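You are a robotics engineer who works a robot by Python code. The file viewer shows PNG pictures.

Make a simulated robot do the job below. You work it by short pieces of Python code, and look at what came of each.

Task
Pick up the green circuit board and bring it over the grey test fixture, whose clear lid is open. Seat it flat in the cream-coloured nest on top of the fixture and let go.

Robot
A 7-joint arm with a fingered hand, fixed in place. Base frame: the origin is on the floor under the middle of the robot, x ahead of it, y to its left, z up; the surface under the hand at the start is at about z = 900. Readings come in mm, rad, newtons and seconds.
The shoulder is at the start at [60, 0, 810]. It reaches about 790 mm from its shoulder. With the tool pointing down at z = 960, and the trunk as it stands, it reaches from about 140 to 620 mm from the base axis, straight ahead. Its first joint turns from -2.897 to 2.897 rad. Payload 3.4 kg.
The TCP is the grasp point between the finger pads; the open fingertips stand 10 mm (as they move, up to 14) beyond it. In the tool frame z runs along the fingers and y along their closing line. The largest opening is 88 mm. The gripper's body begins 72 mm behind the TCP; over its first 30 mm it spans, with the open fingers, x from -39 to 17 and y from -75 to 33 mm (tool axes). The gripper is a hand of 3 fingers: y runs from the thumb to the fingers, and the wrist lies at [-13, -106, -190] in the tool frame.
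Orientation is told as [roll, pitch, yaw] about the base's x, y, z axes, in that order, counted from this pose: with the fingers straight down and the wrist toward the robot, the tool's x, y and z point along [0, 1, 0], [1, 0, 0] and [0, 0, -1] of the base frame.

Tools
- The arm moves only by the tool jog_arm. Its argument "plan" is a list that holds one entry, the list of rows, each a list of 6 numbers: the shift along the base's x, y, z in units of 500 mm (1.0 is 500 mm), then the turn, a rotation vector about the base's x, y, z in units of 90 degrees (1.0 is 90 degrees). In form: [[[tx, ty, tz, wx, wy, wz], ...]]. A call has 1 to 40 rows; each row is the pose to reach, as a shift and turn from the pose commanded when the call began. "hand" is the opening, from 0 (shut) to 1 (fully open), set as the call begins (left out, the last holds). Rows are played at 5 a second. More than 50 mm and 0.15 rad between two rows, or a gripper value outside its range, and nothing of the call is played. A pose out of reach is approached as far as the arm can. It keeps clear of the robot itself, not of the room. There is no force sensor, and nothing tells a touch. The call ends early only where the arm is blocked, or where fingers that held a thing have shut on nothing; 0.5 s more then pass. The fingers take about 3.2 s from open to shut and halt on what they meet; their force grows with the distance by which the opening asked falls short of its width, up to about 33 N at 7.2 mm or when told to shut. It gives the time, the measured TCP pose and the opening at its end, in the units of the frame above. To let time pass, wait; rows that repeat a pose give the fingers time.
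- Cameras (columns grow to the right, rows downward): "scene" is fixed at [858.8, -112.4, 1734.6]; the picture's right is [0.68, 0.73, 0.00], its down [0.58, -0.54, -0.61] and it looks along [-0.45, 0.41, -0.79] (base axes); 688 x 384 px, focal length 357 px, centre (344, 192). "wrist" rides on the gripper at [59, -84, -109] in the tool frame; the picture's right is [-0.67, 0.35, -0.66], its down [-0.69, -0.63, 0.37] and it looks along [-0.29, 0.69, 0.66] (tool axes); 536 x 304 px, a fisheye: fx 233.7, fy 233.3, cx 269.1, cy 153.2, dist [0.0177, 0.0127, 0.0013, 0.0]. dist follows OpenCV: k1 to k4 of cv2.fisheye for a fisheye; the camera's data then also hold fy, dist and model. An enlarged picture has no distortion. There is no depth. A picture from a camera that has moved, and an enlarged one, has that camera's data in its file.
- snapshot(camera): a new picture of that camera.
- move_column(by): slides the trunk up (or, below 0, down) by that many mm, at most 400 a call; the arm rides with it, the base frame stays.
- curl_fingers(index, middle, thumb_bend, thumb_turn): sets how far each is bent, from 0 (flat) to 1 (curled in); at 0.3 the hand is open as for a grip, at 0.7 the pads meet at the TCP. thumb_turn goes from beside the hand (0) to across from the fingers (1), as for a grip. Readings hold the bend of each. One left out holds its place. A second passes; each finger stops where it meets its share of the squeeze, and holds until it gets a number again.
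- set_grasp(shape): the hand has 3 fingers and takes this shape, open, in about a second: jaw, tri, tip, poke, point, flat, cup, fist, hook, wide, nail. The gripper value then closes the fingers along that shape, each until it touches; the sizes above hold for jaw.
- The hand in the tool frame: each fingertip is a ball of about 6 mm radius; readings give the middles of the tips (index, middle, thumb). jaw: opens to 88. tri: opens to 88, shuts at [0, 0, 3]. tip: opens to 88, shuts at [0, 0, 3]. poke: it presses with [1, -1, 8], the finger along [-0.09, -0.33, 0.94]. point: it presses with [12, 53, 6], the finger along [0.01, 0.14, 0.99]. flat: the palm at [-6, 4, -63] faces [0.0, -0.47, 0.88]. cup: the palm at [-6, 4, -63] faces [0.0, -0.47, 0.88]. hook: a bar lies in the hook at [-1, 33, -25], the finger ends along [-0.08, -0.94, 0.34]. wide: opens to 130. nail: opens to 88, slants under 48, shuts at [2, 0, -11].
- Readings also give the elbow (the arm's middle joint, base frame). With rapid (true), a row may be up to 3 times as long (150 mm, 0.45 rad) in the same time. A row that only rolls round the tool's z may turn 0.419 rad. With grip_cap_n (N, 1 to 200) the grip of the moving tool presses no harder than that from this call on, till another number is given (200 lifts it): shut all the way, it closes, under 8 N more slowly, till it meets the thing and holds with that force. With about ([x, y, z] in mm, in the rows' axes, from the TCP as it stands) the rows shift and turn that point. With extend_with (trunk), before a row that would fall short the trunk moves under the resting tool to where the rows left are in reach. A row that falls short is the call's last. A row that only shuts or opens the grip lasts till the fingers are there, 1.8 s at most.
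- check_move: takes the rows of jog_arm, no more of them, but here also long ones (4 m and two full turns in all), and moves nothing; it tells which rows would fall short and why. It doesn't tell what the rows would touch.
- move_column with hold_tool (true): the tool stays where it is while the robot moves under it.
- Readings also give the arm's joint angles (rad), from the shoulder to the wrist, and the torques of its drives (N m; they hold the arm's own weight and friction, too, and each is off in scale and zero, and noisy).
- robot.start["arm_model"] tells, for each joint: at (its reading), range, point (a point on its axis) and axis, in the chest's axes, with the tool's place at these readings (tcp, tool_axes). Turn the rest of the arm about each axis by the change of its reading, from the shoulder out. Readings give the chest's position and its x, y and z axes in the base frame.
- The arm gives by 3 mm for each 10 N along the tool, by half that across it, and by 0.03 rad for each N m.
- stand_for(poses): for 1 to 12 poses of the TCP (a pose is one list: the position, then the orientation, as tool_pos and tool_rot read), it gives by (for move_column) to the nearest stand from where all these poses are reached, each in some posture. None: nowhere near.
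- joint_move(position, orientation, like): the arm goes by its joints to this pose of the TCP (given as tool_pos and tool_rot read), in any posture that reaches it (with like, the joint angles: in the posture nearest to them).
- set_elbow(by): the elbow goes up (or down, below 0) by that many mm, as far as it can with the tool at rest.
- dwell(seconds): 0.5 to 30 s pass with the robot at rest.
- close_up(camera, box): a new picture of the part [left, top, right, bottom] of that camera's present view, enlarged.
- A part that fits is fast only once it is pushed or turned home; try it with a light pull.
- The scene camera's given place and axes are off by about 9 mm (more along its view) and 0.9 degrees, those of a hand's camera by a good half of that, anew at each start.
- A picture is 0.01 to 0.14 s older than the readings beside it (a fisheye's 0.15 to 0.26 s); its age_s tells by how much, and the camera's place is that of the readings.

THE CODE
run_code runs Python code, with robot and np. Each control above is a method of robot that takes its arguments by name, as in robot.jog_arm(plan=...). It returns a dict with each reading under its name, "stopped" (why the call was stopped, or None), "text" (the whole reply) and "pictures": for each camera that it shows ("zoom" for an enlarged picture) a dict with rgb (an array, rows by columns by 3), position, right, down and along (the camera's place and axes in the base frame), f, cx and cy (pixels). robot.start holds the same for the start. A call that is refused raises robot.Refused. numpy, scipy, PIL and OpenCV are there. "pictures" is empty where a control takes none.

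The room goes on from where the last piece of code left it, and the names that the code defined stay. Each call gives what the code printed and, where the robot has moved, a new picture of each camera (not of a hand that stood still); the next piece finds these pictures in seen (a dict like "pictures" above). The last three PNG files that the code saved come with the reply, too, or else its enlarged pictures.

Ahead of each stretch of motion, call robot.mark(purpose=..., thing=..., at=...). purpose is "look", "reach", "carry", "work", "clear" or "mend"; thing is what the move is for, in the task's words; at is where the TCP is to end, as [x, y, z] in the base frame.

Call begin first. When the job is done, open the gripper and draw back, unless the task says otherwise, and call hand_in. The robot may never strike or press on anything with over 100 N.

Request:
begin()

```text
The code runs in /workdir/runs/start0.
time: 0.0
tool_pos: [334.1, 160.6, 1137.9]
tool_rot: [-0.002, -0.001, -0.002]
gripper_width: 87.5
shape: jaw
bend: [0.3, 0.3, 0.3, 0.97]
fingertips: [[4.4, 49.7, 2.7], [-8.3, 49.8, 2.7], [-0.1, -50.9, 1.0]]
joint angles: [-0.436, 0.066, 0.33, 0.632, -0.476, 1.906, 0.475]
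joint torques: [0.17, -4.26, 0.01, -2.95, -0.17, -0.41, 0.04]
elbow: [99.7, 27.9, 1070.3]
trunk travel left (down, up): [-283.0, 307.0]
chest position: [-0.9, 0.7, 808.6]
chest axes: [[1.0, 0.0, 0.0006], [0.0, 1.0, -0.0008], [-0.0006, 0.0008, 1.0]]
at 0 s; pictures: scene, wrist
```

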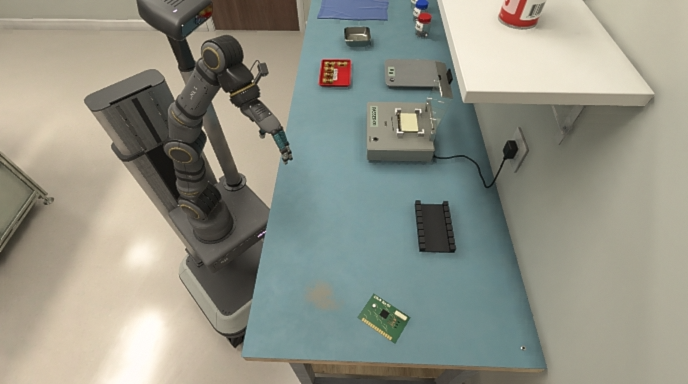

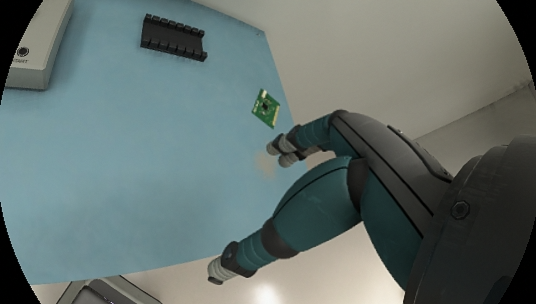

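```python
print({k:v for k,v in robot.start.items() if k not in('pictures',)})
for k,p in robot.start['pictures'].items(): print(k,{a:b for a,b in p.items() if a!='rgb'})
zb=robot.close_up(camera='scene',box=[340,280,430,355])
zf=robot.close_up(camera='scene',box=[355,85,455,175])
print(zb['text'])
print({a:b for a,b in zb['pictures']['zoom'].items() if a!='rgb'}, zb['pictures']['zoom']['rgb'].shape)
```

```text
{'stopped': None, 'text': 'time: 0.0\ntool_pos: [334.1, 160.6, 1137.9]\ntool_rot: [-0.002, -0.001, -0.002]\ngripper_width: 87.5\nshape: jaw\nbend: [0.3, 0.3, 0.3, 0.97]\nfingertips: [[4.4, 49.7, 2.7], [-8.3, 49.8, 2.7], [-0.1, -50.9, 1.0]]\njoint angles: [-0.436, 0.066, 0.33, 0.632, -0.476, 1.906, 0.475]\njoint torques: [0.17, -4.26, 0.01, -2.95, -0.17, -0.41, 0.04]\nelbow: [99.7, 27.9, 1070.3]\ntrunk travel left (down, up): [-283.0, 307.0]\nchest position: [-0.9, 0.7, 808.6]\nchest axes: [[1.0, 0.0, 0.0006], [0.0, 1.0, -0.0008], [-0.0006, 0.0008, 1.0]]', 'time': 0.0, 'tool_pos': [334.1, 160.6, 1137.9], 'tool_rot': [-0.002, -0.001, -0.002], 'gripper_width': 87.5, 'shape': 'jaw', 'bend': [0.3, 0.3, 0.3, 0.97], 'fingertips': [[4.4, 49.7, 2.7], [-8.3, 49.8, 2.7], [-0.1, -50.9, 1.0]], 'joint angles': [-0.436, 0.066, 0.33, 0.632, -0.476, 1.906, 0.475], 'joint torques': [0.17, -4.26, 0.01, -2.95, -0.17, -0.41, 0.04], 'elbow': [99.7, 27.9, 1070.3], 'trunk travel left (down, up)': [-283.0, 307.0], 'chest position': [-0.9, 0.7, 808.6], 'chest axes': [[1.0, 0.0, 0.0006], [0.0, 1.0, -0.0008], [-0.0006, 0.0008, 1.0]], 'arm_model': {'at': [-0.43668, 0.06597, 0.32934, 0.63216, -0.477, 1.90607, 0.47525], 'range': [[-2.86234, 2.86234], [-1.46608, 2.05949], [-2.56563, 2.56563], [0.03491, 2.56563], [-2.86234, 2.86234], [-2.00713, 2.00713], [-3.00197, 3.00197]], 'point': [[60.4, -0.5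, -153.2], [60.5, -0.6, 0.3], [65.2, 1.5, 78.3], [100.8, 30.1, 258.0], [129.2, 54.4, 356.3], [229.2, 145.4, 518.5], [271.3, 145.5, 462.6]], 'axis': [[-0.0006, 0.0008, -1.0], [-0.4229, 0.9062, 0.001], [0.0603, 0.0271, 0.9978], [-0.6926, 0.721, 0.0223], [0.4734, 0.431, 0.7682], [-0.3653, 0.8896, -0.274], [0.6012, 0.0008, -0.7991]], 'slides': [False, False, False, False, False, False, False], 'tcp': [335.0, 158.3, 328.7], 'tool_axes': [[0.0003, 1.0, 0.0012], [1.0, -0.0003, -0.0008], [-0.0008, 0.0012, -1.0]]}}
scene {'position': array([ 858.8, -112.4, 1734.6]), 'right': array([0.681 , 0.7323, 0.    ]), 'down': array([ 0.5808, -0.54  , -0.6091]), 'along': array([-0.4461,  0.4148, -0.7931]), 'f': 356.9, 'cx': 344.0, 'cy': 192.0, 'age_s': 0.099}
wrist {'position': array([ 248.4,  219. , 1247.1]), 'right': array([ 0.3477, -0.6689,  0.657 ]), 'down': array([-0.6301, -0.6857, -0.3645]), 'along': array([ 0.6943, -0.2873, -0.6598]), 'f': 233.7, 'cx': 269.1, 'cy': 153.2, 'fy': 233.3, 'dist': array([0.0177, 0.0127, 0.0013, 0.    ]), 'model': 'fisheye', 'age_s': 0.243}
5.12 times; it has an f, cx and cy of its own
{'position': array([ 858.8, -112.4, 1734.6]), 'right': array([0.681 , 0.7323, 0.    ]), 'down': array([ 0.5808, -0.54  , -0.6091]), 'along': array([-0.4461,  0.4148, -0.7931]), 'f': 1827.3, 'cx': 134.1, 'cy': -450.6, 'age_s': 0.099} (384, 688, 3)
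at 0 s; pictures: 002_zoom.png, 003_zoom.png
```

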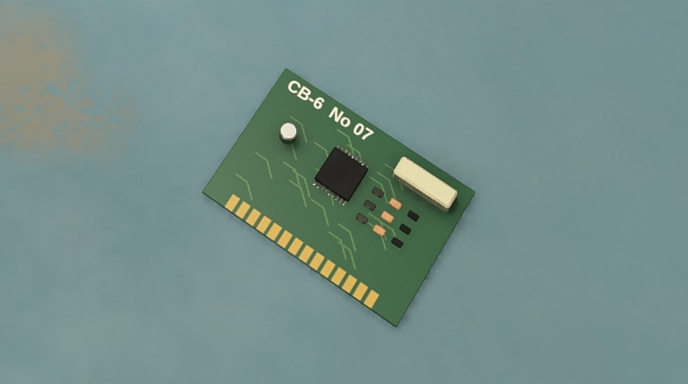

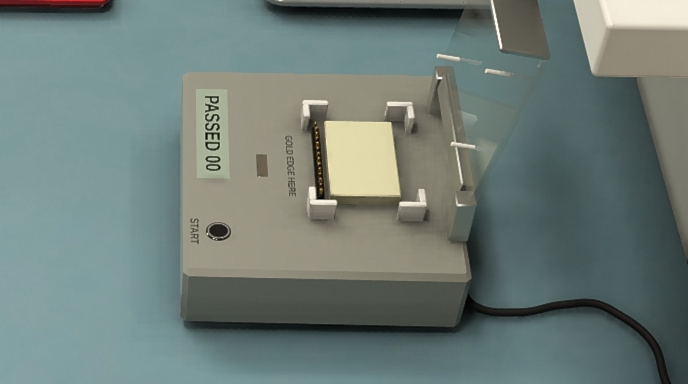

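```python
import cv2
from PIL import Image
zn=robot.close_up(camera='scene',box=[385,103,437,143])
zl=robot.close_up(camera='scene',box=[385,65,470,150])
def ray(p,u,v):
    if p.get('model')=='fisheye':
        K=np.array([[p['f'],0,p['cx']],[0,p['fy'],p['cy']],[0,0,1.]])
        xy=cv2.fisheye.undistortPoints(np.array([[[u,v]]],float),K,np.array(p['dist'],float))[0,0]
    else: xy=((u-p['cx'])/p['f'],(v-p['cy'])/p.get('fy',p['f']))
    d=np.array(p['right'])*xy[0]+np.array(p['down'])*xy[1]+np.array(p['along'])
    return np.array(p['position'],float),d/np.linalg.norm(d)
def onz(p,u,v,z):
    o,d=ray(p,u,v); return o+d*(z-o[2])/d[2]
def proj(p,X):
    X=np.array(X,float)-p['position']; c=np.array([X@p['right'],X@p['down'],X@p['along']])
    if p.get('model')=='fisheye':
        r=np.hypot(c[0],c[1]); th=np.arctan2(r,c[2]); k=p['dist']
        td=th*(1+k[0]*th**2+k[1]*th**4+k[2]*th**6+k[3]*th**8)
        return np.array([p['cx']+p['f']*td*c[0]/r,p['cy']+p['fy']*td*c[1]/r])
    return np.array([p['cx']+p['f']*c[0]/c[2],p['cy']+p.get('fy',p['f'])*c[1]/c[2]])
np.set_printoptions(precision=2,suppress=True)
pb=zb['pictures']['zoom']
B=[onz(pb,u,v,901.6) for u,v in [(286,68),(475,192),(397,326),(203,191)]]
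for i in range(4): 
    e=B[(i+1)%4]-B[i]; print(B[i],np.linalg.norm(e),np.degrees(np.arctan2(e[1],e[0])))
print(np.mean(B,0))
ps=robot.start['pictures']['scene']
for uv in [(243,358),(547,370),(306,10),(270,215)]: print(onz(ps,*uv,900))
pf=zf['pictures']['zoom']
for uv in [(182,321),(458,326)]: print(onz(pf,*uv,903))
print({a:b for a,b in zn['pictures']['zoom'].items() if a!='rgb'})
zw=robot.close_up(camera='wrist',box=[235,80,300,135])
```

```text
[665.07 165.64 901.6 ] 100.9826582599093 11.958593667865504
[763.86 186.56 901.6 ] 70.36406460103301 -77.90905039438998
[778.6  117.76 901.6 ] 101.10021386985103 -167.99604299882003
[679.71  96.73 901.6 ] 70.44393627175225 101.99521099832607
[721.81 141.67 901.6 ]
[ 572.94 -146.2   900.  ]
[1034.5   315.22  900.  ]
[-550.59  946.57  900.  ]
[307.45 116.38 900.  ]
[348.05 461.72 903.  ]
[490.1  607.15 903.  ]
{'position': array([ 858.8, -112.4, 1734.6]), 'right': array([0.68, 0.73, 0.  ]), 'down': array([ 0.58, -0.54, -0.61]), 'along': array([-0.45,  0.41, -0.79]), 'f': 3426.3, 'cx': -299.2, 'cy': 854.4, 'age_s': 0.099}
at 0 s; pictures: 004_zoom.png, 005_zoom.png, 006_zoom.png
```

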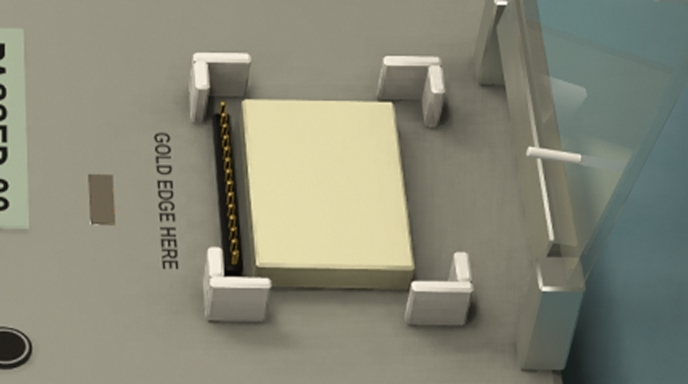

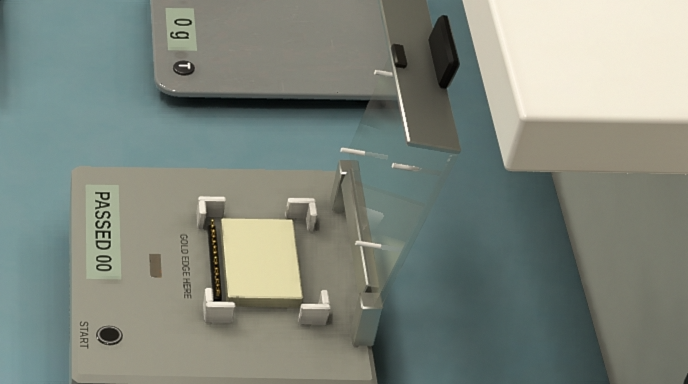

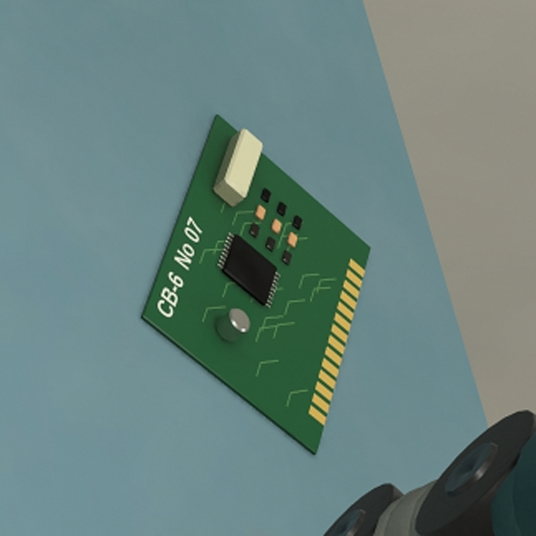

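```python
z1=robot.close_up(camera='wrist',box=[195,240,255,295])
z2=robot.close_up(camera='wrist',box=[255,115,320,175])
z3=robot.close_up(camera='scene',box=[255,115,315,175])
pw=zw['pictures']['zoom']
def tri(rs):
    A=np.zeros((3,3));b=np.zeros(3)
    for o,d in rs:
        M=np.eye(3)-np.outer(d,d);A+=M;b+=M@o
    X=np.linalg.solve(A,b)
    return X,[np.linalg.norm(np.cross(X-o,d)) for o,d in rs]
for a,b in zip([(286,68),(475,192),(397,326),(203,191)],[(141,316),(218,114),(371,247),(316,453)]):
    print(tri([ray(pb,*a),ray(pw,*b)]),onz(pw,*b,901.6))
pn=zn['pictures']['zoom']
for z in (960,970,980,990):
    print(z,[onz(pn,*uv,z) for uv in [(243,100),(392,102),(413,266),(257,264)]])
    G=[onz(pn,*uv,z) for uv in [(207,62),(428,66),(455,283),(222,279)]]
    print('  guides',G,[np.linalg.norm(G[i]-G[i-1]) for i in range(4)],np.mean(G,0))
```

```text
(array([664.63, 160.84, 904.32]), [np.float64(3.915047304201323), np.float64(3.9150473042013325)]) [665.54 156.93 901.6 ]
(array([763.14, 181.61, 903.79]), [np.float64(4.07690395698769), np.float64(4.0769039569875645)]) [763.48 177.76 901.6 ]
(array([777.8 , 113.78, 904.1 ]), [np.float64(3.3631776542149336), np.float64(3.363177654215199)]) [779.38 110.14 901.6 ]
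(array([679.31,  92.91, 904.97]), [np.float64(3.14811458342449), np.float64(3.14811458342448)]) [681.74  88.95 901.6 ]
960 [array([310.79, 651.14, 960.  ]), array([346.28, 687.77, 960.  ]), array([403.95, 629.86, 960.  ]), array([368.44, 593.07, 960.  ])]
  guides [array([288.97, 657.02, 960.  ]), array([342.51, 711.47, 960.  ]), array([418.52, 633.67, 960.  ]), array([365.38, 579.3 , 960.  ])] [np.float64(108.98996312145796), np.float64(76.35834315572068), np.float64(108.77507696145514), np.float64(76.02253340665824)] [353.84 645.37 960.  ]
970 [array([317.87, 641.28, 970.  ]), array([352.9 , 677.44, 970.  ]), array([409.83, 620.28, 970.  ]), array([374.77, 583.96, 970.  ])]
  guides [array([296.33, 647.09, 970.  ]), array([349.17, 700.84, 970.  ]), array([424.21, 624.04, 970.  ]), array([371.75, 570.37, 970.  ])] [np.float64(107.58291479817566), np.float64(75.37256542326891), np.float64(107.37080279464055), np.float64(75.04109094078358)] [360.36 635.58 970.  ]
980 [array([324.94, 631.43, 980.  ]), array([359.51, 667.11, 980.  ]), array([415.7 , 610.69, 980.  ]), array([381.1 , 574.85, 980.  ])]
  guides [array([303.68, 637.16, 980.  ]), array([355.84, 690.2 , 980.  ]), array([429.89, 614.41, 980.  ]), array([378.12, 561.44, 980.  ])] [np.float64(106.17586647489314), np.float64(74.3867876908171), np.float64(105.96652862782608), np.float64(74.05964847490874)] [366.88 625.8  980.  ]
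990 [array([332.02, 621.57, 990.  ]), array([366.13, 656.78, 990.  ]), array([421.57, 601.11, 990.  ]), array([387.43, 565.74, 990.  ])]
  guides [array([311.04, 627.22, 990.  ]), array([362.5 , 679.56, 990.  ]), array([435.57, 604.77, 990.  ]), array([384.49, 552.51, 990.  ])] [np.float64(104.76881815161065), np.float64(73.40100995836518), np.float64(104.56225446101146), np.float64(73.07820600903406)] [373.4  616.02 990.  ]
at 0 s; pictures: 007_zoom.png, 008_zoom.png, 009_zoom.png
```

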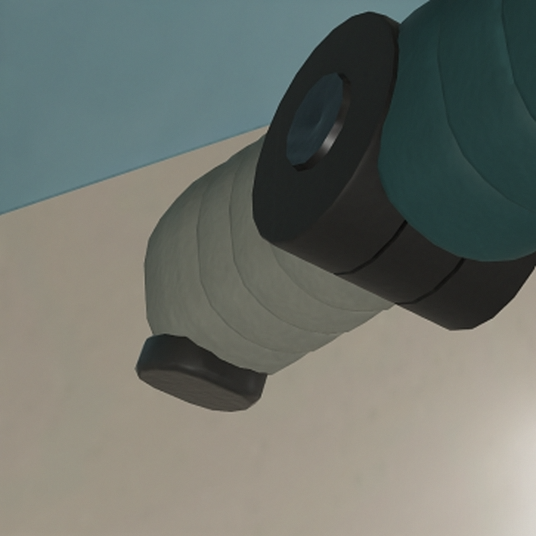

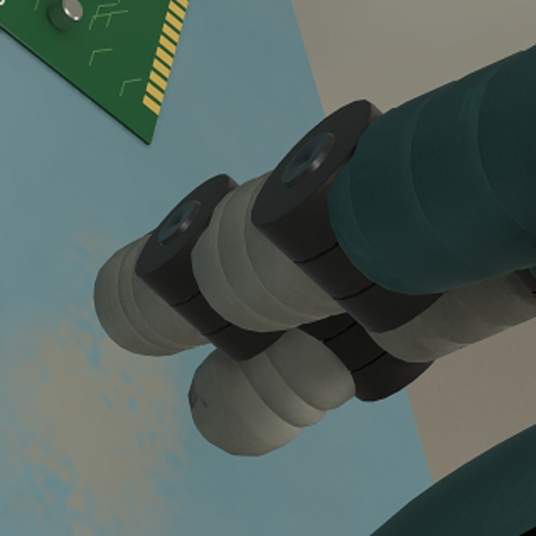

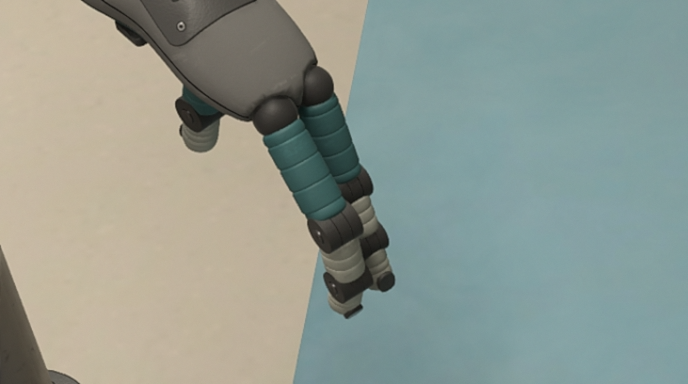

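```python
from scipy.optimize import least_squares
from scipy.spatial.transform import Rotation as Rot
def Rz(a): return Rot.from_euler('z',a,degrees=True).as_matrix()
BC=np.array([[-50,35,0],[50,35,0],[50,-35,0],[-50,-35,0.]])
def pnp(p,obj,uv,R0,t0):
    def f(x):
        R=Rot.from_rotvec(x[:3]).as_matrix()@R0
        return np.concatenate([proj(p,R@o+x[3:])-np.array(q) for o,q in zip(obj,uv)])
    s=least_squares(f,np.r_[0,0,0,t0]); return Rot.from_rotvec(s.x[:3]).as_matrix()@R0,s.x[3:],s.fun
Rs,ts,e=pnp(pb,BC,[(286,68),(475,192),(397,326),(203,191)],Rz(12),[722,142,902]);print(Rs,ts,e)
Rw,tw,e=pnp(pw,BC,[(141,316),(218,114),(371,247),(316,453)],Rz(12),[722,142,902]);print(Rw,tw,e)
def inb(p,R,t,uv):
    o,d=ray(p,*uv); return R.T@(o-t),R.T@d
for n,a,b in [('con',(404,157),(223,181)),('con',(457,190),(244,129)),('con',(448,205),(263,144)),('con',(394,171),(243,196)),('cap',(288.5,131),(239,320)),('chip',(336,148),(235,235)),('chip',(346,199),(267,305))]:
    print(n,tri([inb(pb,Rs,ts,a),inb(pw,Rw,tw,b)]))
# fixture height from its vertical edges
def height(p,bot,top,z0):
    X=onz(p,*bot,z0)
    s=least_squares(lambda h:proj(p,X+[0,0,h[0]])-np.array(top),[10.]);return X,s.x,s.fun
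print(height(pf,(188,322),(187,272),903))
print(height(pf,(456,326),(465,274),903))
print(height(pn,(258,288),(257,264),965))
print(height(pn,(262,320),(266,281),965))
print(height(pn,(410,324),(413,284),965))
am=robot.start['arm_model']
def fk(q,chest):
    R=np.eye(3);t=np.zeros(3);pts=[]
    for i in range(7):
        a=np.array(am['axis'][i]);a=a/np.linalg.norm(a);p=np.array(am['point'][i])
        pts.append(R@p+t+chest)
        Ri=Rot.from_rotvec(a*(q[i]-am['at'][i])).as_matrix()
        t=t+R@(p-Ri@p);R=R@Ri
    return R@np.array(am['tcp'])+t+chest,R@np.array(am['tool_axes']).T,pts
for e in (0.035,0.2,0.3,0.4,0.5,0.6,0.8):
    q=np.array(am['at']);q[3]=e
    _,_,pts=fk(q,np.zeros(3));print(e,np.linalg.norm(pts[5]-pts[1]))
zq=robot.close_up(camera='wrist',box=[0,0,110,110])
```

```text
[[ 0.98 -0.21  0.  ]
 [ 0.21  0.98  0.01]
 [-0.01 -0.01  1.  ]] [723.18 139.21 909.66] [-0.02  0.    0.01 -0.   -0.01  0.01  0.02 -0.01]
[[ 0.98 -0.21 -0.01]
 [ 0.21  0.98  0.01]
 [ 0.01 -0.01  1.  ]] [727.82 132.53 897.65] [ 0.38  0.01 -0.46 -0.07  0.45  0.09 -0.37 -0.02]
con (array([16.43, 27.93,  6.27]), [np.float64(0.07616204153493457), np.float64(0.07616204153501131)])
con (array([43.06, 27.93,  7.54]), [np.float64(0.3412735751434328), np.float64(0.3412735751434558)])
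con (array([43.09, 19.86,  7.84]), [np.float64(0.16696269001860206), np.float64(0.16696269001852473)])
con (array([16.08, 19.84,  6.93]), [np.float64(0.1910989451515432), np.float64(0.1910989451515941)])
cap (array([-32.23,   7.81,   7.17]), [np.float64(0.06397955511851859), np.float64(0.06397955511857051)])
chip (array([-8.36, 16.47,  9.61]), [np.float64(4.20004703173525), np.float64(4.20004703173519)])
chip (array([ 1.35, -3.23, -5.7 ]), [np.float64(4.625609448067634), np.float64(4.6256094480676495)])
(array([351.77, 464.25, 903.  ]), array([52.]), array([4.9 , 0.39]))
(array([489.1 , 606.07, 903.  ]), array([52.92]), array([5.38, 1.54]))
(array([379.35, 580.23, 965.  ]), array([10.11]), array([4.85, 0.85]))
(array([390.11, 569.97, 965.  ]), array([16.75]), array([2.65, 0.47]))
(array([423.73, 603.41, 965.  ]), array([16.86]), array([5.52, 1.24]))
0.035 572.1040251034569
0.2 574.9922426434275
0.3 574.8535896452047
0.4 573.2889202063981
0.5 570.3022341529669
0.6 565.9011691960208
0.8 552.9045508604972
at 0 s; pictures: 010_zoom.png
```

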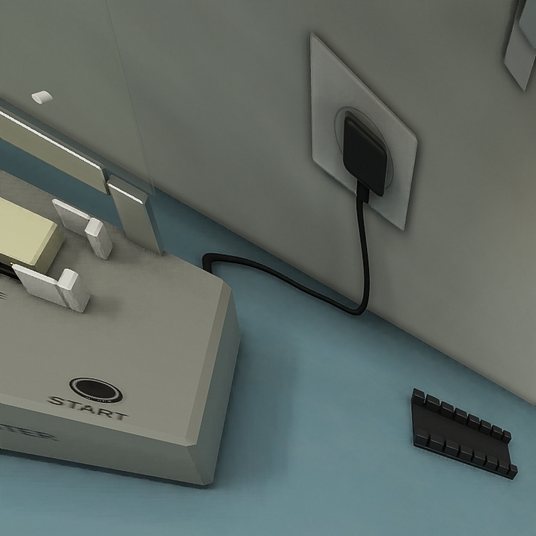

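```python
pw0=robot.start['pictures']['wrist']
c=proj(pw0,[364,630,972]);print(c)
try:
    zq2=robot.close_up(camera='wrist',box=[0,0,40,40])
    pq2=zq2['pictures']['zoom'];print({a:b for a,b in pq2.items() if a!='rgb'})
except robot.Refused as e: print(e)
def crop(p,box,s,name):
    im=Image.fromarray(np.asarray(p['rgb']).astype(np.uint8)).crop(box)
    im=im.resize((im.width*s,im.height*s),Image.BICUBIC);im.save(name)
crop(pn,(170,30,490,340),3,'a.png')
crop(pw,(130,100,380,470),3,'b.png')
```

```text
[ -4.59 -14.1 ]
{'position': array([ 248.4,  219. , 1247.1]), 'right': array([ 0.35, -0.67,  0.66]), 'down': array([-0.63, -0.69, -0.36]), 'along': array([ 0.69, -0.29, -0.66]), 'f': 393.3, 'cx': 843.3, 'cy': 843.3, 'age_s': 0.243}
at 0 s; pictures: a.png, b.png
```

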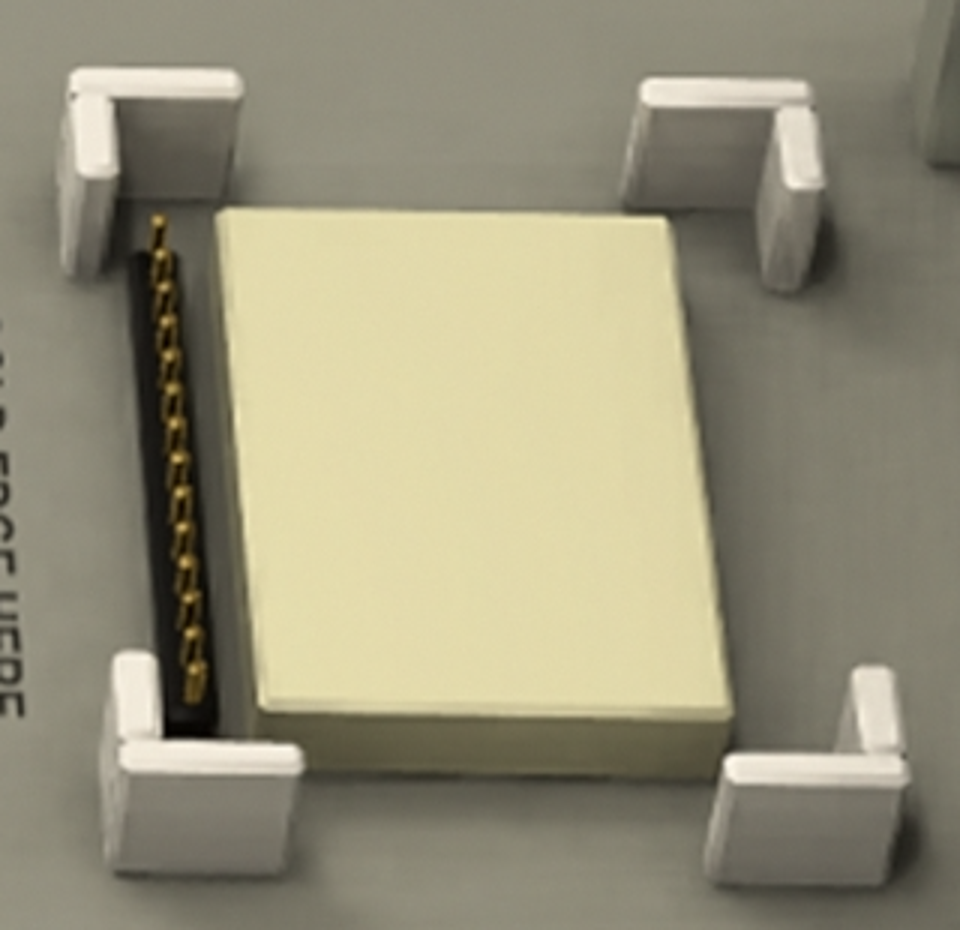

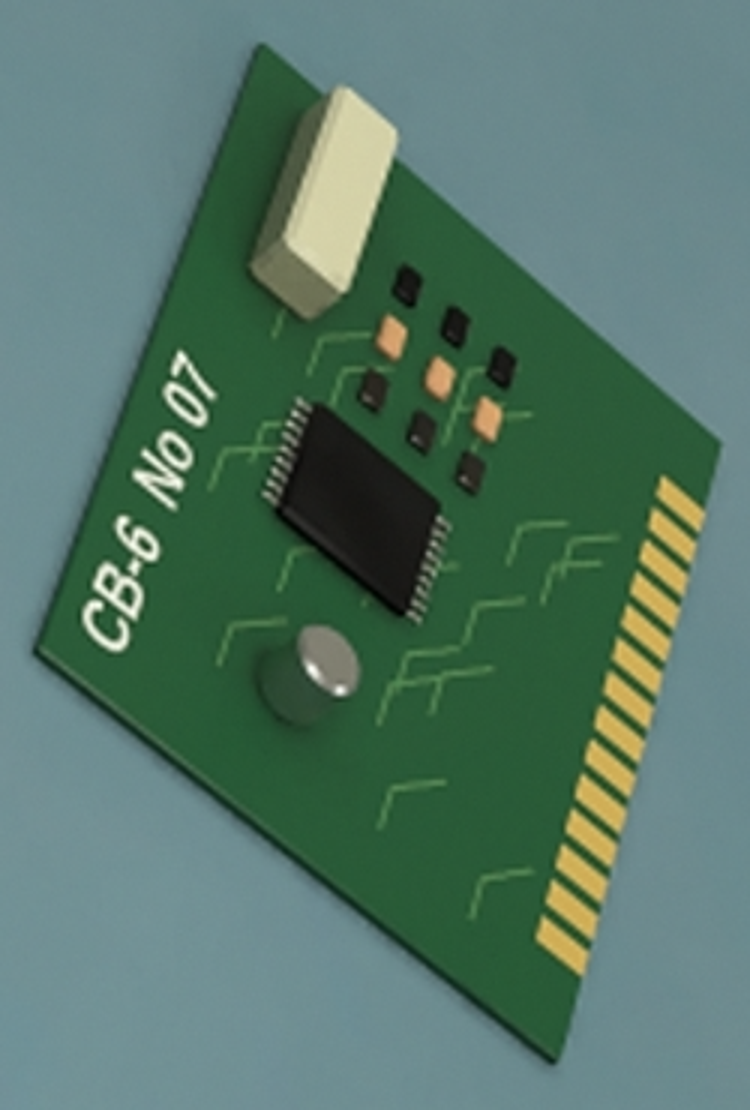

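```python
pq=zq['pictures']['zoom']
print(tri([ray(pq,58,226),ray(pn,413,267)]))
print(tri([ray(pq,96,389),ray(pf,218,231)]))
print(tri([ray(pq,209,486),ray(pf,185,322)]))
print(tri([ray(pq,74,277),ray(pn,268,281)]))
print(tri([ray(pq,97,225),ray(pn,468,285)]))
R0=np.array([[0,1,0],[1,0,0],[0,0,-1.]]).T
def Rtool(rpy): return Rot.from_euler('xyz',rpy).as_matrix()@R0
def rpy_of(R): return Rot.from_matrix(R@R0.T).as_euler('xyz')
def wr(pos,rpy): return np.array(pos)+Rtool(rpy)@np.array([-13,-106,-190.])
N=np.array([364,626,971.]);Bc=np.array([722,138,902.])
for name,g in (('cap',[-32,8,9]),('con',[27,24,9]),('edge',[15,0,5])):
    for pitch in (0,10,15,20,30):
        pos=N+Rz(-44.5)@g; rpy=np.radians([0,-pitch,45.5]);w=wr(pos,rpy)
        r=robot.stand_for(poses=[list(pos)+list(rpy)])
        print(name,'nest',pitch,np.hypot(w[0]-60,w[1]).round(),w[2].round(),r['text'][:150])
for name,g in (('cap',[-32,8,9]),('con',[30,24,9])):
  for yaw in (12,45,102):
    for pitch in (0,15,30):
        pos=Bc+Rz(12)@g; rpy=np.radians([0,-pitch,yaw]);w=wr(pos,rpy)
        r=robot.stand_for(poses=[list(pos)+list(rpy)])
        print(name,'pick',yaw,pitch,np.hypot(w[0]-60,w[1]).round(),w[2].round(),r['text'][:150])
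```

```text
(array([416.5 , 606.09, 969.08]), [np.float64(10.883058214827631), np.float64(10.883058214827928)])
(array([346.72, 488.37, 964.85]), [np.float64(9.255610864910786), np.float64(9.255610864910684)])
(array([358.49, 445.16, 912.05]), [np.float64(9.239368659228262), np.float64(9.239368659228269)])
(array([392.26, 561.41, 974.39]), [np.float64(11.432282618016368), np.float64(11.43228261801631)])
(array([436.38, 608.07, 973.17]), [np.float64(11.234064138166254), np.float64(11.23406413816635)])
cap nest 0 611.0 1170.0 by: None
cap nest 10 582.0 1149.0 by: None
cap nest 15 569.0 1136.0 by: None
cap nest 20 558.0 1122.0 by: None
cap nest 30 538.0 1092.0 by: 300.0
con nest 0 606.0 1170.0 by: None
con nest 10 576.0 1149.0 by: None
con nest 15 562.0 1136.0 by: None
con nest 20 550.0 1122.0 by: None
con nest 30 529.0 1092.0 by: 300.0
edge nest 0 587.0 1166.0 by: None
edge nest 10 557.0 1145.0 by: None
edge nest 15 544.0 1132.0 by: 300.0
edge nest 20 532.0 1118.0 by: 300.0
edge nest 30 511.0 1088.0 by: 300.0
cap pick 12 0 538.0 1101.0 by: 300.0
cap pick 12 15 493.0 1067.0 by: 200.0
cap pick 12 30 457.0 1023.0 by: 200.0
cap pick 45 0 566.0 1101.0 by: None
cap pick 45 15 532.0 1067.0 by: 200.0
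cap pick 45 30 506.0 1023.0 by: 200.0
cap pick 102 0 665.0 1101.0 by: None
cap pick 102 15 673.0 1067.0 by: None
cap pick 102 30 682.0 1023.0 by: None
con pick 12 0 600.0 1101.0 by: None
con pick 12 15 555.0 1067.0 by: None
con pick 12 30 519.0 1023.0 by: 200.0
con pick 45 0 626.0 1101.0 by: None
con pick 45 15 591.0 1067.0 by: None
con pick 45 30 564.0 1023.0 by: None
con pick 102 0 724.0 1101.0 by: None
con pick 102 15 731.0 1067.0 by: None
con pick 102 30 738.0 1023.0 by: None
at 0 s; pictures: scene, wrist
```

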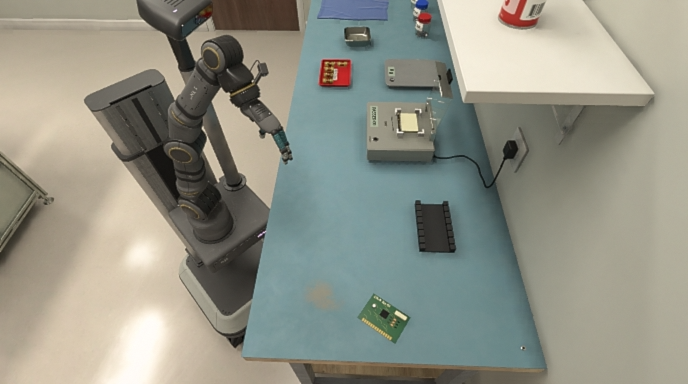

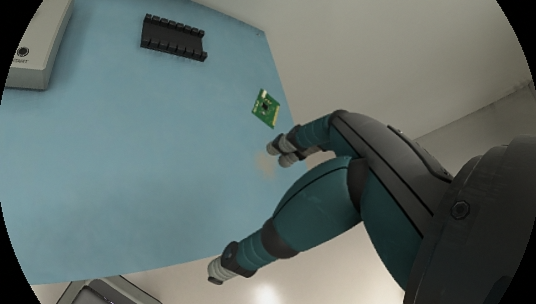

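```python
s=robot.start
P0=np.array(s['tool_pos']);S=np.array([59.6,0,809.])
for d in (540,548,555,562,568,573):
    w=S+d*np.array([0.75,0.2,0.63])/np.linalg.norm([0.75,0.2,0.63])
    pos=w-wr([0,0,0],[0,0,0])
    r=robot.check_move(plan=[[list((pos-P0)/500)+[0,0,0]]]);print(d,r['text'][:400])
p3=z3['pictures']['zoom'];Rt=Rtool(s['tool_rot'])
for f in s['fingertips']:
    X=P0+Rt@f;print(X,proj(p3,X),proj(z1['pictures']['zoom'],X),proj(z2['pictures']['zoom'],X))
crop(p3,(160,90,420,340),4,'a.png')
```

```text
540 every row is in reach
fingertips at the last pose, as now bent (base frame): [[620.0, 125.0, 958.0], [621.0, 111.0, 957.0], [521.0, 120.0, 959.0]]
548 every row is in reach
fingertips at the last pose, as now bent (base frame): [[626.0, 126.0, 963.0], [627.0, 112.0, 962.0], [527.0, 121.0, 964.0]]
555 every row is in reach
fingertips at the last pose, as now bent (base frame): [[631.0, 128.0, 967.0], [632.0, 114.0, 966.0], [532.0, 123.0, 968.0]]
562 every row is in reach
fingertips at the last pose, as now bent (base frame): [[636.0, 129.0, 972.0], [637.0, 115.0, 971.0], [537.0, 124.0, 973.0]]
568 every row is in reach
fingertips at the last pose, as now bent (base frame): [[641.0, 130.0, 975.0], [642.0, 116.0, 974.0], [542.0, 125.0, 976.0]]
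573 every row is in reach
fingertips at the last pose, as now bent (base frame): [[645.0, 131.0, 979.0], [646.0, 117.0, 978.0], [546.0, 126.0, 980.0]]
[ 383.81  164.9  1135.24] [378.79 320.42] [ 716.15 -711.34] [215.73 259.96]
[ 383.89  152.2  1135.27] [349.99 339.01] [ 789.85 -633.58] [299.85 348.72]
[ 283.2   160.6  1136.85] [201.85 174.46] [318.81 203.29] [-237.83 1304.  ]
at 0 s; pictures: scene, wrist, a.png
```

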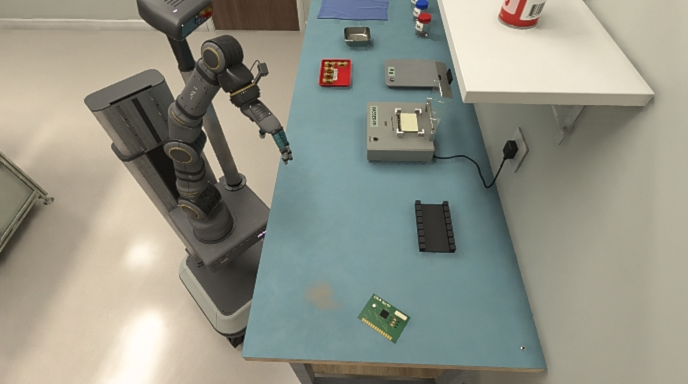

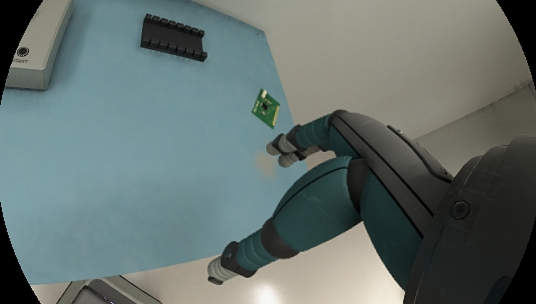

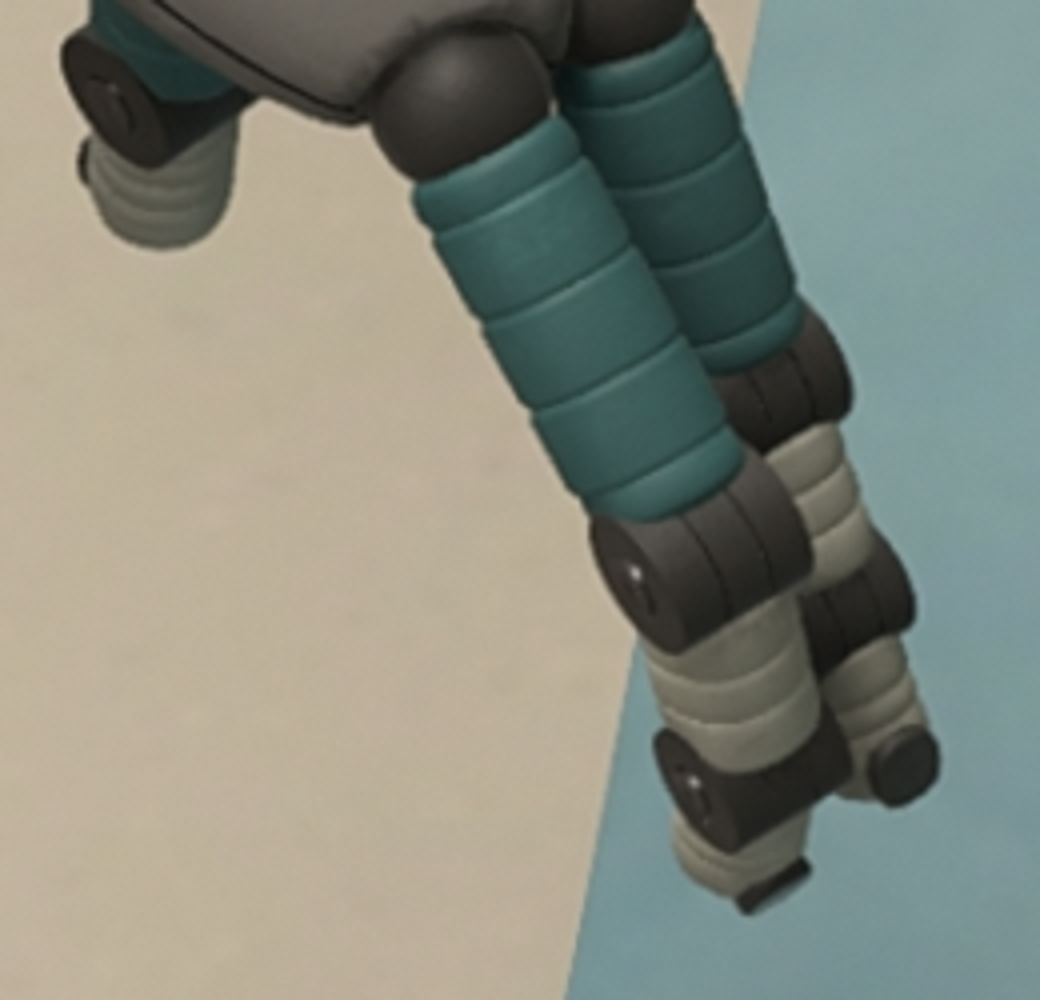

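```python
def show(r):
    global last
    last=r
    print('stopped',r['stopped'],'| t',r['time'],'pos',r['tool_pos'],'rot deg',np.degrees(r['tool_rot']),'w',r['gripper_width'])
    print('  bend',r['bend'],'tips',r['fingertips'])
    print('  q',r['joint angles'],'tau',r['joint torques'],'elbow',r['elbow'],'chest',r['chest position'])
    print('  tips base',[ (np.array(r['tool_pos'])+Rtool(r['tool_rot'])@f).round(1).tolist() for f in r['fingertips']])
def Rdeg(roll,pitch,yaw): return Rtool(np.radians([roll,pitch,yaw]))
def rows_for(poses):
    return [list((np.array(p)-cmdP)/500)+list(Rot.from_matrix(R@cmdR.T).as_rotvec()/(np.pi/2)) for p,R in poses]
def line(P,R,n,P1=None,R1=None):
    P1=cmdP if P1 is None else P1; R1=cmdR if R1 is None else R1
    rv=Rot.from_matrix(R@R1.T).as_rotvec();out=[]
    for i in range(1,n+1):
        s=0.5-0.5*np.cos(np.pi*i/n) if n>3 else i/n
        out.append((P1+(np.array(P)-P1)*s,Rot.from_rotvec(rv*s).as_matrix()@R1))
    return out
def play(poses,**kw):
    global cmdP,cmdR
    r=robot.jog_arm(plan=[[[float(x) for x in row] for row in rows_for(poses)]],**kw)
    cmdP,cmdR=np.array(poses[-1][0],float),poses[-1][1]
    show(r)
    if r['stopped']: print(r['text'])
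    return r
tgt=np.array([692,134,965.])
robot.mark(purpose='reach',thing='green circuit board',at=[692,134,912])
r=robot.move_column(by=190,hold_tool=True);show(r)
cmdP=np.array(r['tool_pos']);cmdR=Rtool(r['tool_rot'])
ps_=line(tgt,Rdeg(0,-15,42),16)
c=robot.check_move(plan=[rows_for(ps_)]);print(c['text'])
if 'every row is in reach' in c['text']:
    r=play(ps_,hand=0.25)
```

```text
stopped None | t 3.4 pos [333.7, 160.9, 1137.5] rot deg [-0.23 -0.11 -0.11] w 87.4
  bend [0.3, 0.3, 0.3, 0.97] tips [[4.4, 49.7, 2.7], [-8.3, 49.8, 2.7], [-0.1, -50.9, 1.0]]
  q [-0.386, -0.454, 0.216, 1.869, -0.278, 1.183, 0.641] tau [-0.17, -2.0, -0.75, -4.69, -0.21, -0.46, 0.08] elbow [-20.6, -25.0, 1246.8] chest [-1.3, 1.3, 1000.0]
  tips base [[383.4, 165.2, 1134.9], [383.5, 152.5, 1134.9], [282.8, 160.9, 1136.4]]
every row is in reach
fingertips at the last pose, as now bent (base frame): [[725.0, 168.0, 977.0], [735.0, 159.0, 976.0], [657.0, 100.0, 952.0]]
stopped None | t 8.0 pos [692.8, 132.3, 966.4] rot deg [  0.17 -14.73  41.94] w 22.5
  bend [0.61, 0.6, 0.6, 1.0] tips [[5.1, 17.3, 2.7], [-9.7, 17.1, 3.1], [0.1, -18.1, 2.7]]
  q [-0.042, 0.85, -0.007, 0.904, 0.798, 0.787, -1.096] tau [0.46, -12.57, 0.0, -5.51, 0.37, -0.16, 0.07] elbow [277.7, 7.0, 1145.2] chest [-0.6, -0.3, 997.4]
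  tips base [[702.3, 147.7, 968.2], [712.2, 136.7, 967.7], [680.2, 121.1, 959.2]]
at 8 s; pictures: scene, wrist
```

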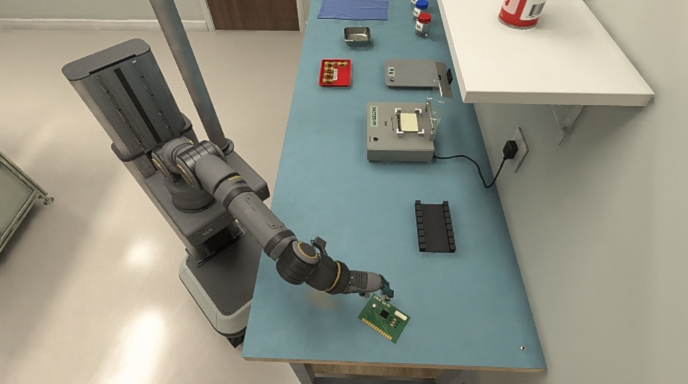

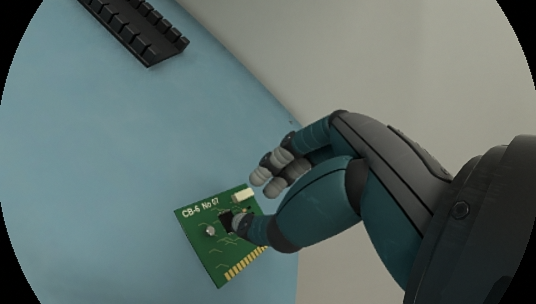

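```python
def zoom(cam,box): return robot.close_up(camera=cam,box=box)['pictures']['zoom']
rA=last
wA=zoom('wrist',[165,160,300,295])
wA2=zoom('wrist',[190,155,295,260])
sA=zoom('scene',[345,275,425,345])
for p in (wA,wA2,sA):print({a:b for a,b in p.items() if a!='rgb'})
for f in rA['fingertips']:
    X=np.array(rA['tool_pos'])+Rtool(rA['tool_rot'])@f;print(X,proj(wA2,X),proj(sA,X))
```

```text
{'position': array([ 573.3,  102.9, 1050.4]), 'right': array([ 0.57, -0.39,  0.72]), 'down': array([ 0.07, -0.85, -0.52]), 'along': array([ 0.82,  0.35, -0.46]), 'f': 752.8, 'cx': 415.6, 'cy': -22.3, 'age_s': 0.253}
{'position': array([ 573.3,  102.9, 1050.4]), 'right': array([ 0.57, -0.39,  0.72]), 'down': array([ 0.07, -0.85, -0.52]), 'along': array([ 0.82,  0.35, -0.46]), 'f': 1067.0, 'cx': 405.4, 'cy': -8.2, 'age_s': 0.253}
{'position': array([ 858.8, -112.4, 1734.6]), 'right': array([0.68, 0.73, 0.  ]), 'down': array([ 0.58, -0.54, -0.61]), 'along': array([-0.45,  0.41, -0.79]), 'f': 1957.9, 'cx': 119.1, 'cy': -455.3, 'age_s': 0.075}
[702.34 147.74 968.2 ] [388.32  84.32] [328.34 131.59]
[712.17 136.68 967.72] [451.39 149.96] [327.11 168.26]
[680.22 121.14 959.19] [315.18 302.37] [241.31 144.48]
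at 8 s; pictures: 057_zoom.png, 058_zoom.png, 059_zoom.png
```

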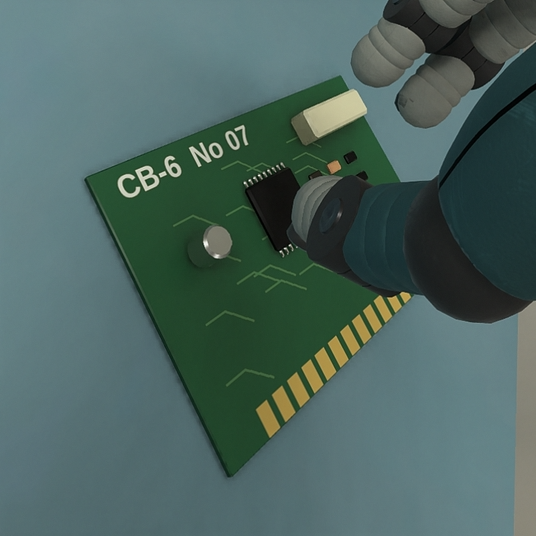

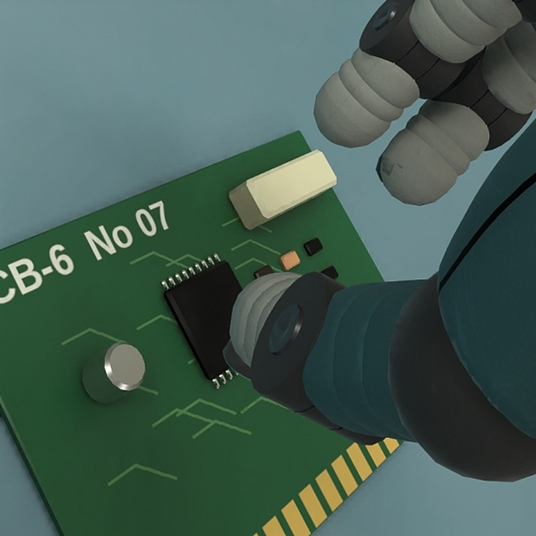

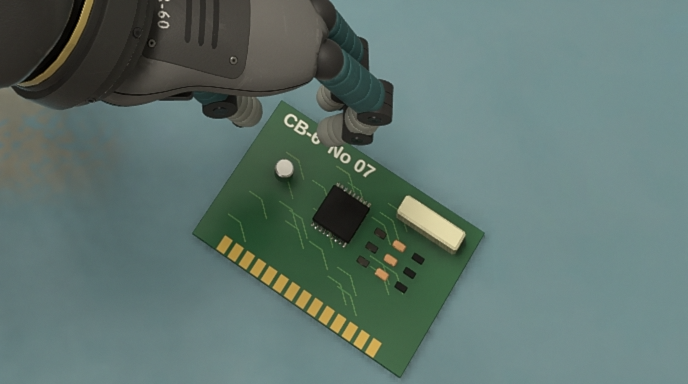

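```python
r0=robot.start
def corr(p,dx,r=None,dp=None):
    q=dict(p);C=np.array([p['right'],p['down'],p['along']]).T
    pos=np.array(p['position'])+C@dx[:3];C=C@Rot.from_rotvec(np.radians(dx[3:6])).as_matrix()
    if dp is not None:
        D=Rot.from_rotvec(np.radians(dp[3:])).as_matrix();T=np.array(r['tool_pos'])
        pos=T+dp[:3]+D@(pos-T);C=D@C
    q['position']=pos;q['right'],q['down'],q['along']=C.T;return q
RD=[r0,rA]
OBS=[] # cam, pic, poseidx, kind, key, uv, sigma
def ob(cam,p,i,kind,key,uv,s): OBS.append((cam,p,i,kind,key,np.array(uv,float),s))
for k,uv in enumerate([(155,296),(250,396)]): ob('w',z2['pictures']['zoom'],0,'tip',k,uv,6)
ob('w',z1['pictures']['zoom'],0,'tip',2,(232,285),20)
for k,uv in enumerate([(378,277),(345,298),(200,135)]): ob('s',p3,0,'tip',k,uv,2)
for k,uv in enumerate([(351,111),(415,169)]): ob('w',wA2,1,'tip',k,uv,3)
ob('w',wA2,1,'tip',2,(275,328),12)
for k,uv in enumerate([(330,97),(332,133),(247,112)]): ob('s',sA,1,'tip',k,uv,2)
for k,uv in enumerate([(286,68),(475,192),(397,326),(203,191)]): ob('s',pb,0,'brd',k,uv,0.8)
for k,uv in enumerate([(142,316),(218,114),(371,247),(316,452)]): ob('w',pw,0,'brd',k,uv,1)
for k,uv in [(0,(86,177)),(1,(340,75)),(3,(230,475))]: ob('w',wA,1,'brd',k,uv,1)
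ob('s',pb,0,'pt','cap',(288.5,131),.8);ob('w',pw,0,'pt','cap',(239.5,320.5),1);ob('w',wA2,1,'pt','cap',(124.5,365),1.5)
ob('w',pq,0,'pt','ped',(58,226),1.5);ob('s',pn,0,'pt','ped',(413,267),1.5)
ob('w',pq,0,'pt','btn',(96,389),1.5);ob('s',pf,0,'pt','btn',(218,231),1.5)
ob('w',pq,0,'pt','g1',(74,277),2);ob('s',pn,0,'pt','g1',(268,281),2)
PT0={'cap':[692,134,909],'ped':[416,606,969],'btn':[346,488,960],'g1':[392,561,974]}
def solve():
    keys=list(PT0);n=len(RD)
    def unpack(x): return x[:6],x[6:12],x[12:18],x[18:18+6*n].reshape(n,6),dict(zip(keys,x[18+6*n:].reshape(-1,3)))
    def f(x):
        ds,dw,b,dp,pts=unpack(x);res=[]
        for cam,p,i,kind,key,uv,s in OBS:
            q=corr(p,ds) if cam=='s' else corr(p,dw,RD[i],dp[i])
            if kind=='tip': X=np.array(RD[i]['tool_pos'])+dp[i,:3]+Rtool(RD[i]['tool_rot'])@RD[i]['fingertips'][key]
            elif kind=='brd': X=b[:3]+Rz(b[3])@(BC[key]*[b[4]/100,b[5]/70,1])
            else: X=pts[key]
            res+=list((proj(q,X)-uv)/s)
        res+=list(ds/[6,6,9,.6,.6,.6])+list(dw/[3.5,3.5,5,.35,.35,.35])+list((dp/[.8,.8,.8,.2,.2,.2]).ravel())+[(b[2]-901.6)/3]
        return np.array(res)
    x0=np.r_[np.zeros(12),725,134,901.6,12,100,70,np.zeros(6*n),np.ravel([PT0[k] for k in keys])]
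    s=least_squares(f,x0);cov=np.linalg.inv(s.jac.T@s.jac)
    return unpack(s.x),unpack(np.sqrt(np.diag(cov))),s.fun
(ds,dw,bb,dp,pts),sd,res=solve()
print(ds,dw,bb,dp,pts,sep='\n');print('sd',*sd,sep='\n');print(res)
print(Rz(bb[3]).T@(pts['cap']-bb[:3]))
for z in (972,976,980):
    G=[onz(corr(pn,ds),*uv,z) for uv in [(207,62),(428,66),(455,283),(222,279)]];print(np.mean(G,0),np.degrees(np.arctan2(*(G[1]-G[0]+G[2]-G[3])[1::-1])))
```

```text
[ 1.77  5.43  3.62 -0.61 -0.16  0.1 ]
[ 5.99 -4.27  0.22 -0.21 -0.13  0.33]
[730.68 130.56 901.91  12.1  100.05  69.64]
[[-0.18 -0.34  0.55  0.13  0.05  0.01]
 [ 0.12  0.35 -0.49 -0.03  0.04 -0.13]]
{'cap': array([697.63, 131.48, 908.9 ]), 'ped': array([424.99, 599.09, 968.29]), 'btn': array([354.56, 486.22, 959.66]), 'g1': array([401.32, 555.19, 973.57])}
sd
[3.74 3.38 2.4  0.22 0.26 0.15]
[0.58 0.61 0.8  0.19 0.19 0.21]
[1.   0.85 0.96 0.19 0.41 0.32]
[[0.75 0.74 0.72 0.17 0.16 0.15]
 [0.76 0.74 0.7  0.18 0.18 0.16]]
{'cap': array([0.95, 0.82, 0.96]), 'ped': array([1.5 , 2.18, 2.25]), 'btn': array([1.38, 2.05, 2.43]), 'g1': array([1.48, 2.11, 2.31])}
[ 0.62  0.08 -0.86 -2.01  0.44 -1.21 -0.56  1.13  1.47 -0.04 -0.56 -0.74
  0.03 -0.56  0.24  1.57 -0.2   0.42  0.79  0.44 -0.83  0.68 -1.27 -0.55
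 -0.26 -0.71  0.58 -0.43  0.18  0.33 -0.16  0.18  1.11 -0.47 -0.21  0.27
 -0.84  0.44 -0.26  0.61  0.17 -0.14  0.18  0.35 -0.03 -0.16  0.05  0.06
  0.26 -0.77 -0.44  0.46  0.    0.06  0.01 -0.04  0.13  0.73  0.54 -0.98
 -0.12 -1.22 -0.34  0.85  0.3   0.9   0.4  -1.02 -0.27  0.17  1.71 -1.22
  0.04 -0.61 -0.38  0.95 -0.23 -0.42  0.69  0.65  0.26  0.03  0.15  0.44
 -0.62 -0.16  0.21 -0.63  0.1 ]
[-32.12   7.83   6.99]
[378.78 610.36 972.  ] 45.39143219707335
[381.33 606.54 976.  ] 45.391432197073314
[383.89 602.72 980.  ] 45.391432197073286
at 8 s; pictures: none, as the robot has not moved
```

```python
r=robot.curl_fingers(index=0.49,middle=0.49,thumb_bend=0.74);show(r)
```

```text
stopped None | t 8.9 pos [692.9, 132.0, 966.4] rot deg [  0.17 -14.73  41.94] w 14.6
  bend [0.49, 0.49, 0.76, 1.0] tips [[5.0, 28.2, 2.6], [-8.5, 29.3, 3.0], [2.2, 0.7, 0.8]]
  q [-0.042, 0.852, -0.007, 0.902, 0.798, 0.789, -1.096] tau [-0.03, -12.85, 0.33, -5.27, 0.41, -0.24, 0.0] elbow [277.7, 7.0, 1145.2] chest [-0.5, -0.3, 997.4]
  tips base [[710.3, 154.4, 971.1], [720.2, 145.1, 970.9], [692.1, 134.2, 965.8]]
at 9 s; pictures: scene, wrist
```

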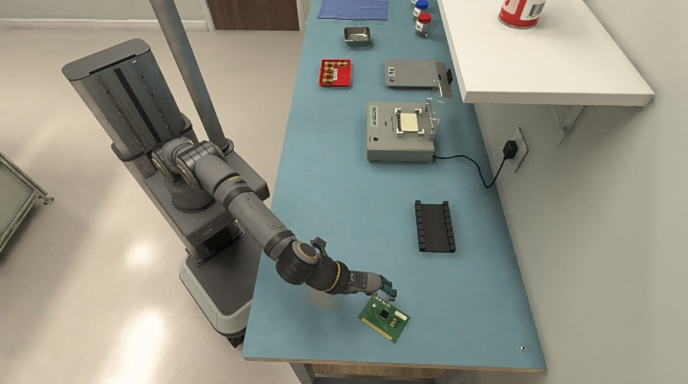

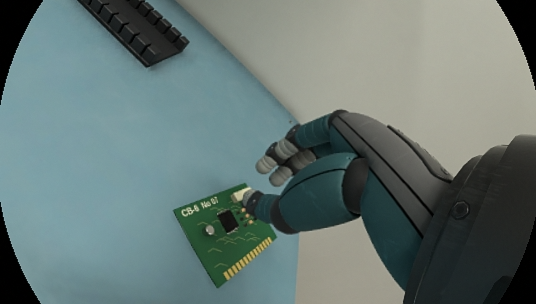

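```python
rA2=last
wA3=zoom('wrist',[228,145,312,229])
sA3=zoom('scene',[355,275,410,320])
for f in rA2['fingertips']:
    X=np.array(rA2['tool_pos'])+Rtool(rA2['tool_rot'])@f;print(X,proj(corr(wA3,dw),X),proj(corr(sA3,ds),X))
print(wA3['f'])
```

```text
[710.33 154.39 971.07] [226.31 141.55] [386.4  152.82]
[720.23 145.14 970.92] [304.17 210.91] [390.08 204.79]
[692.08 134.23 965.81] [159.24 335.08] [279.04 161.94]
1426.2
at 9 s; pictures: 062_zoom.png, 063_zoom.png
```

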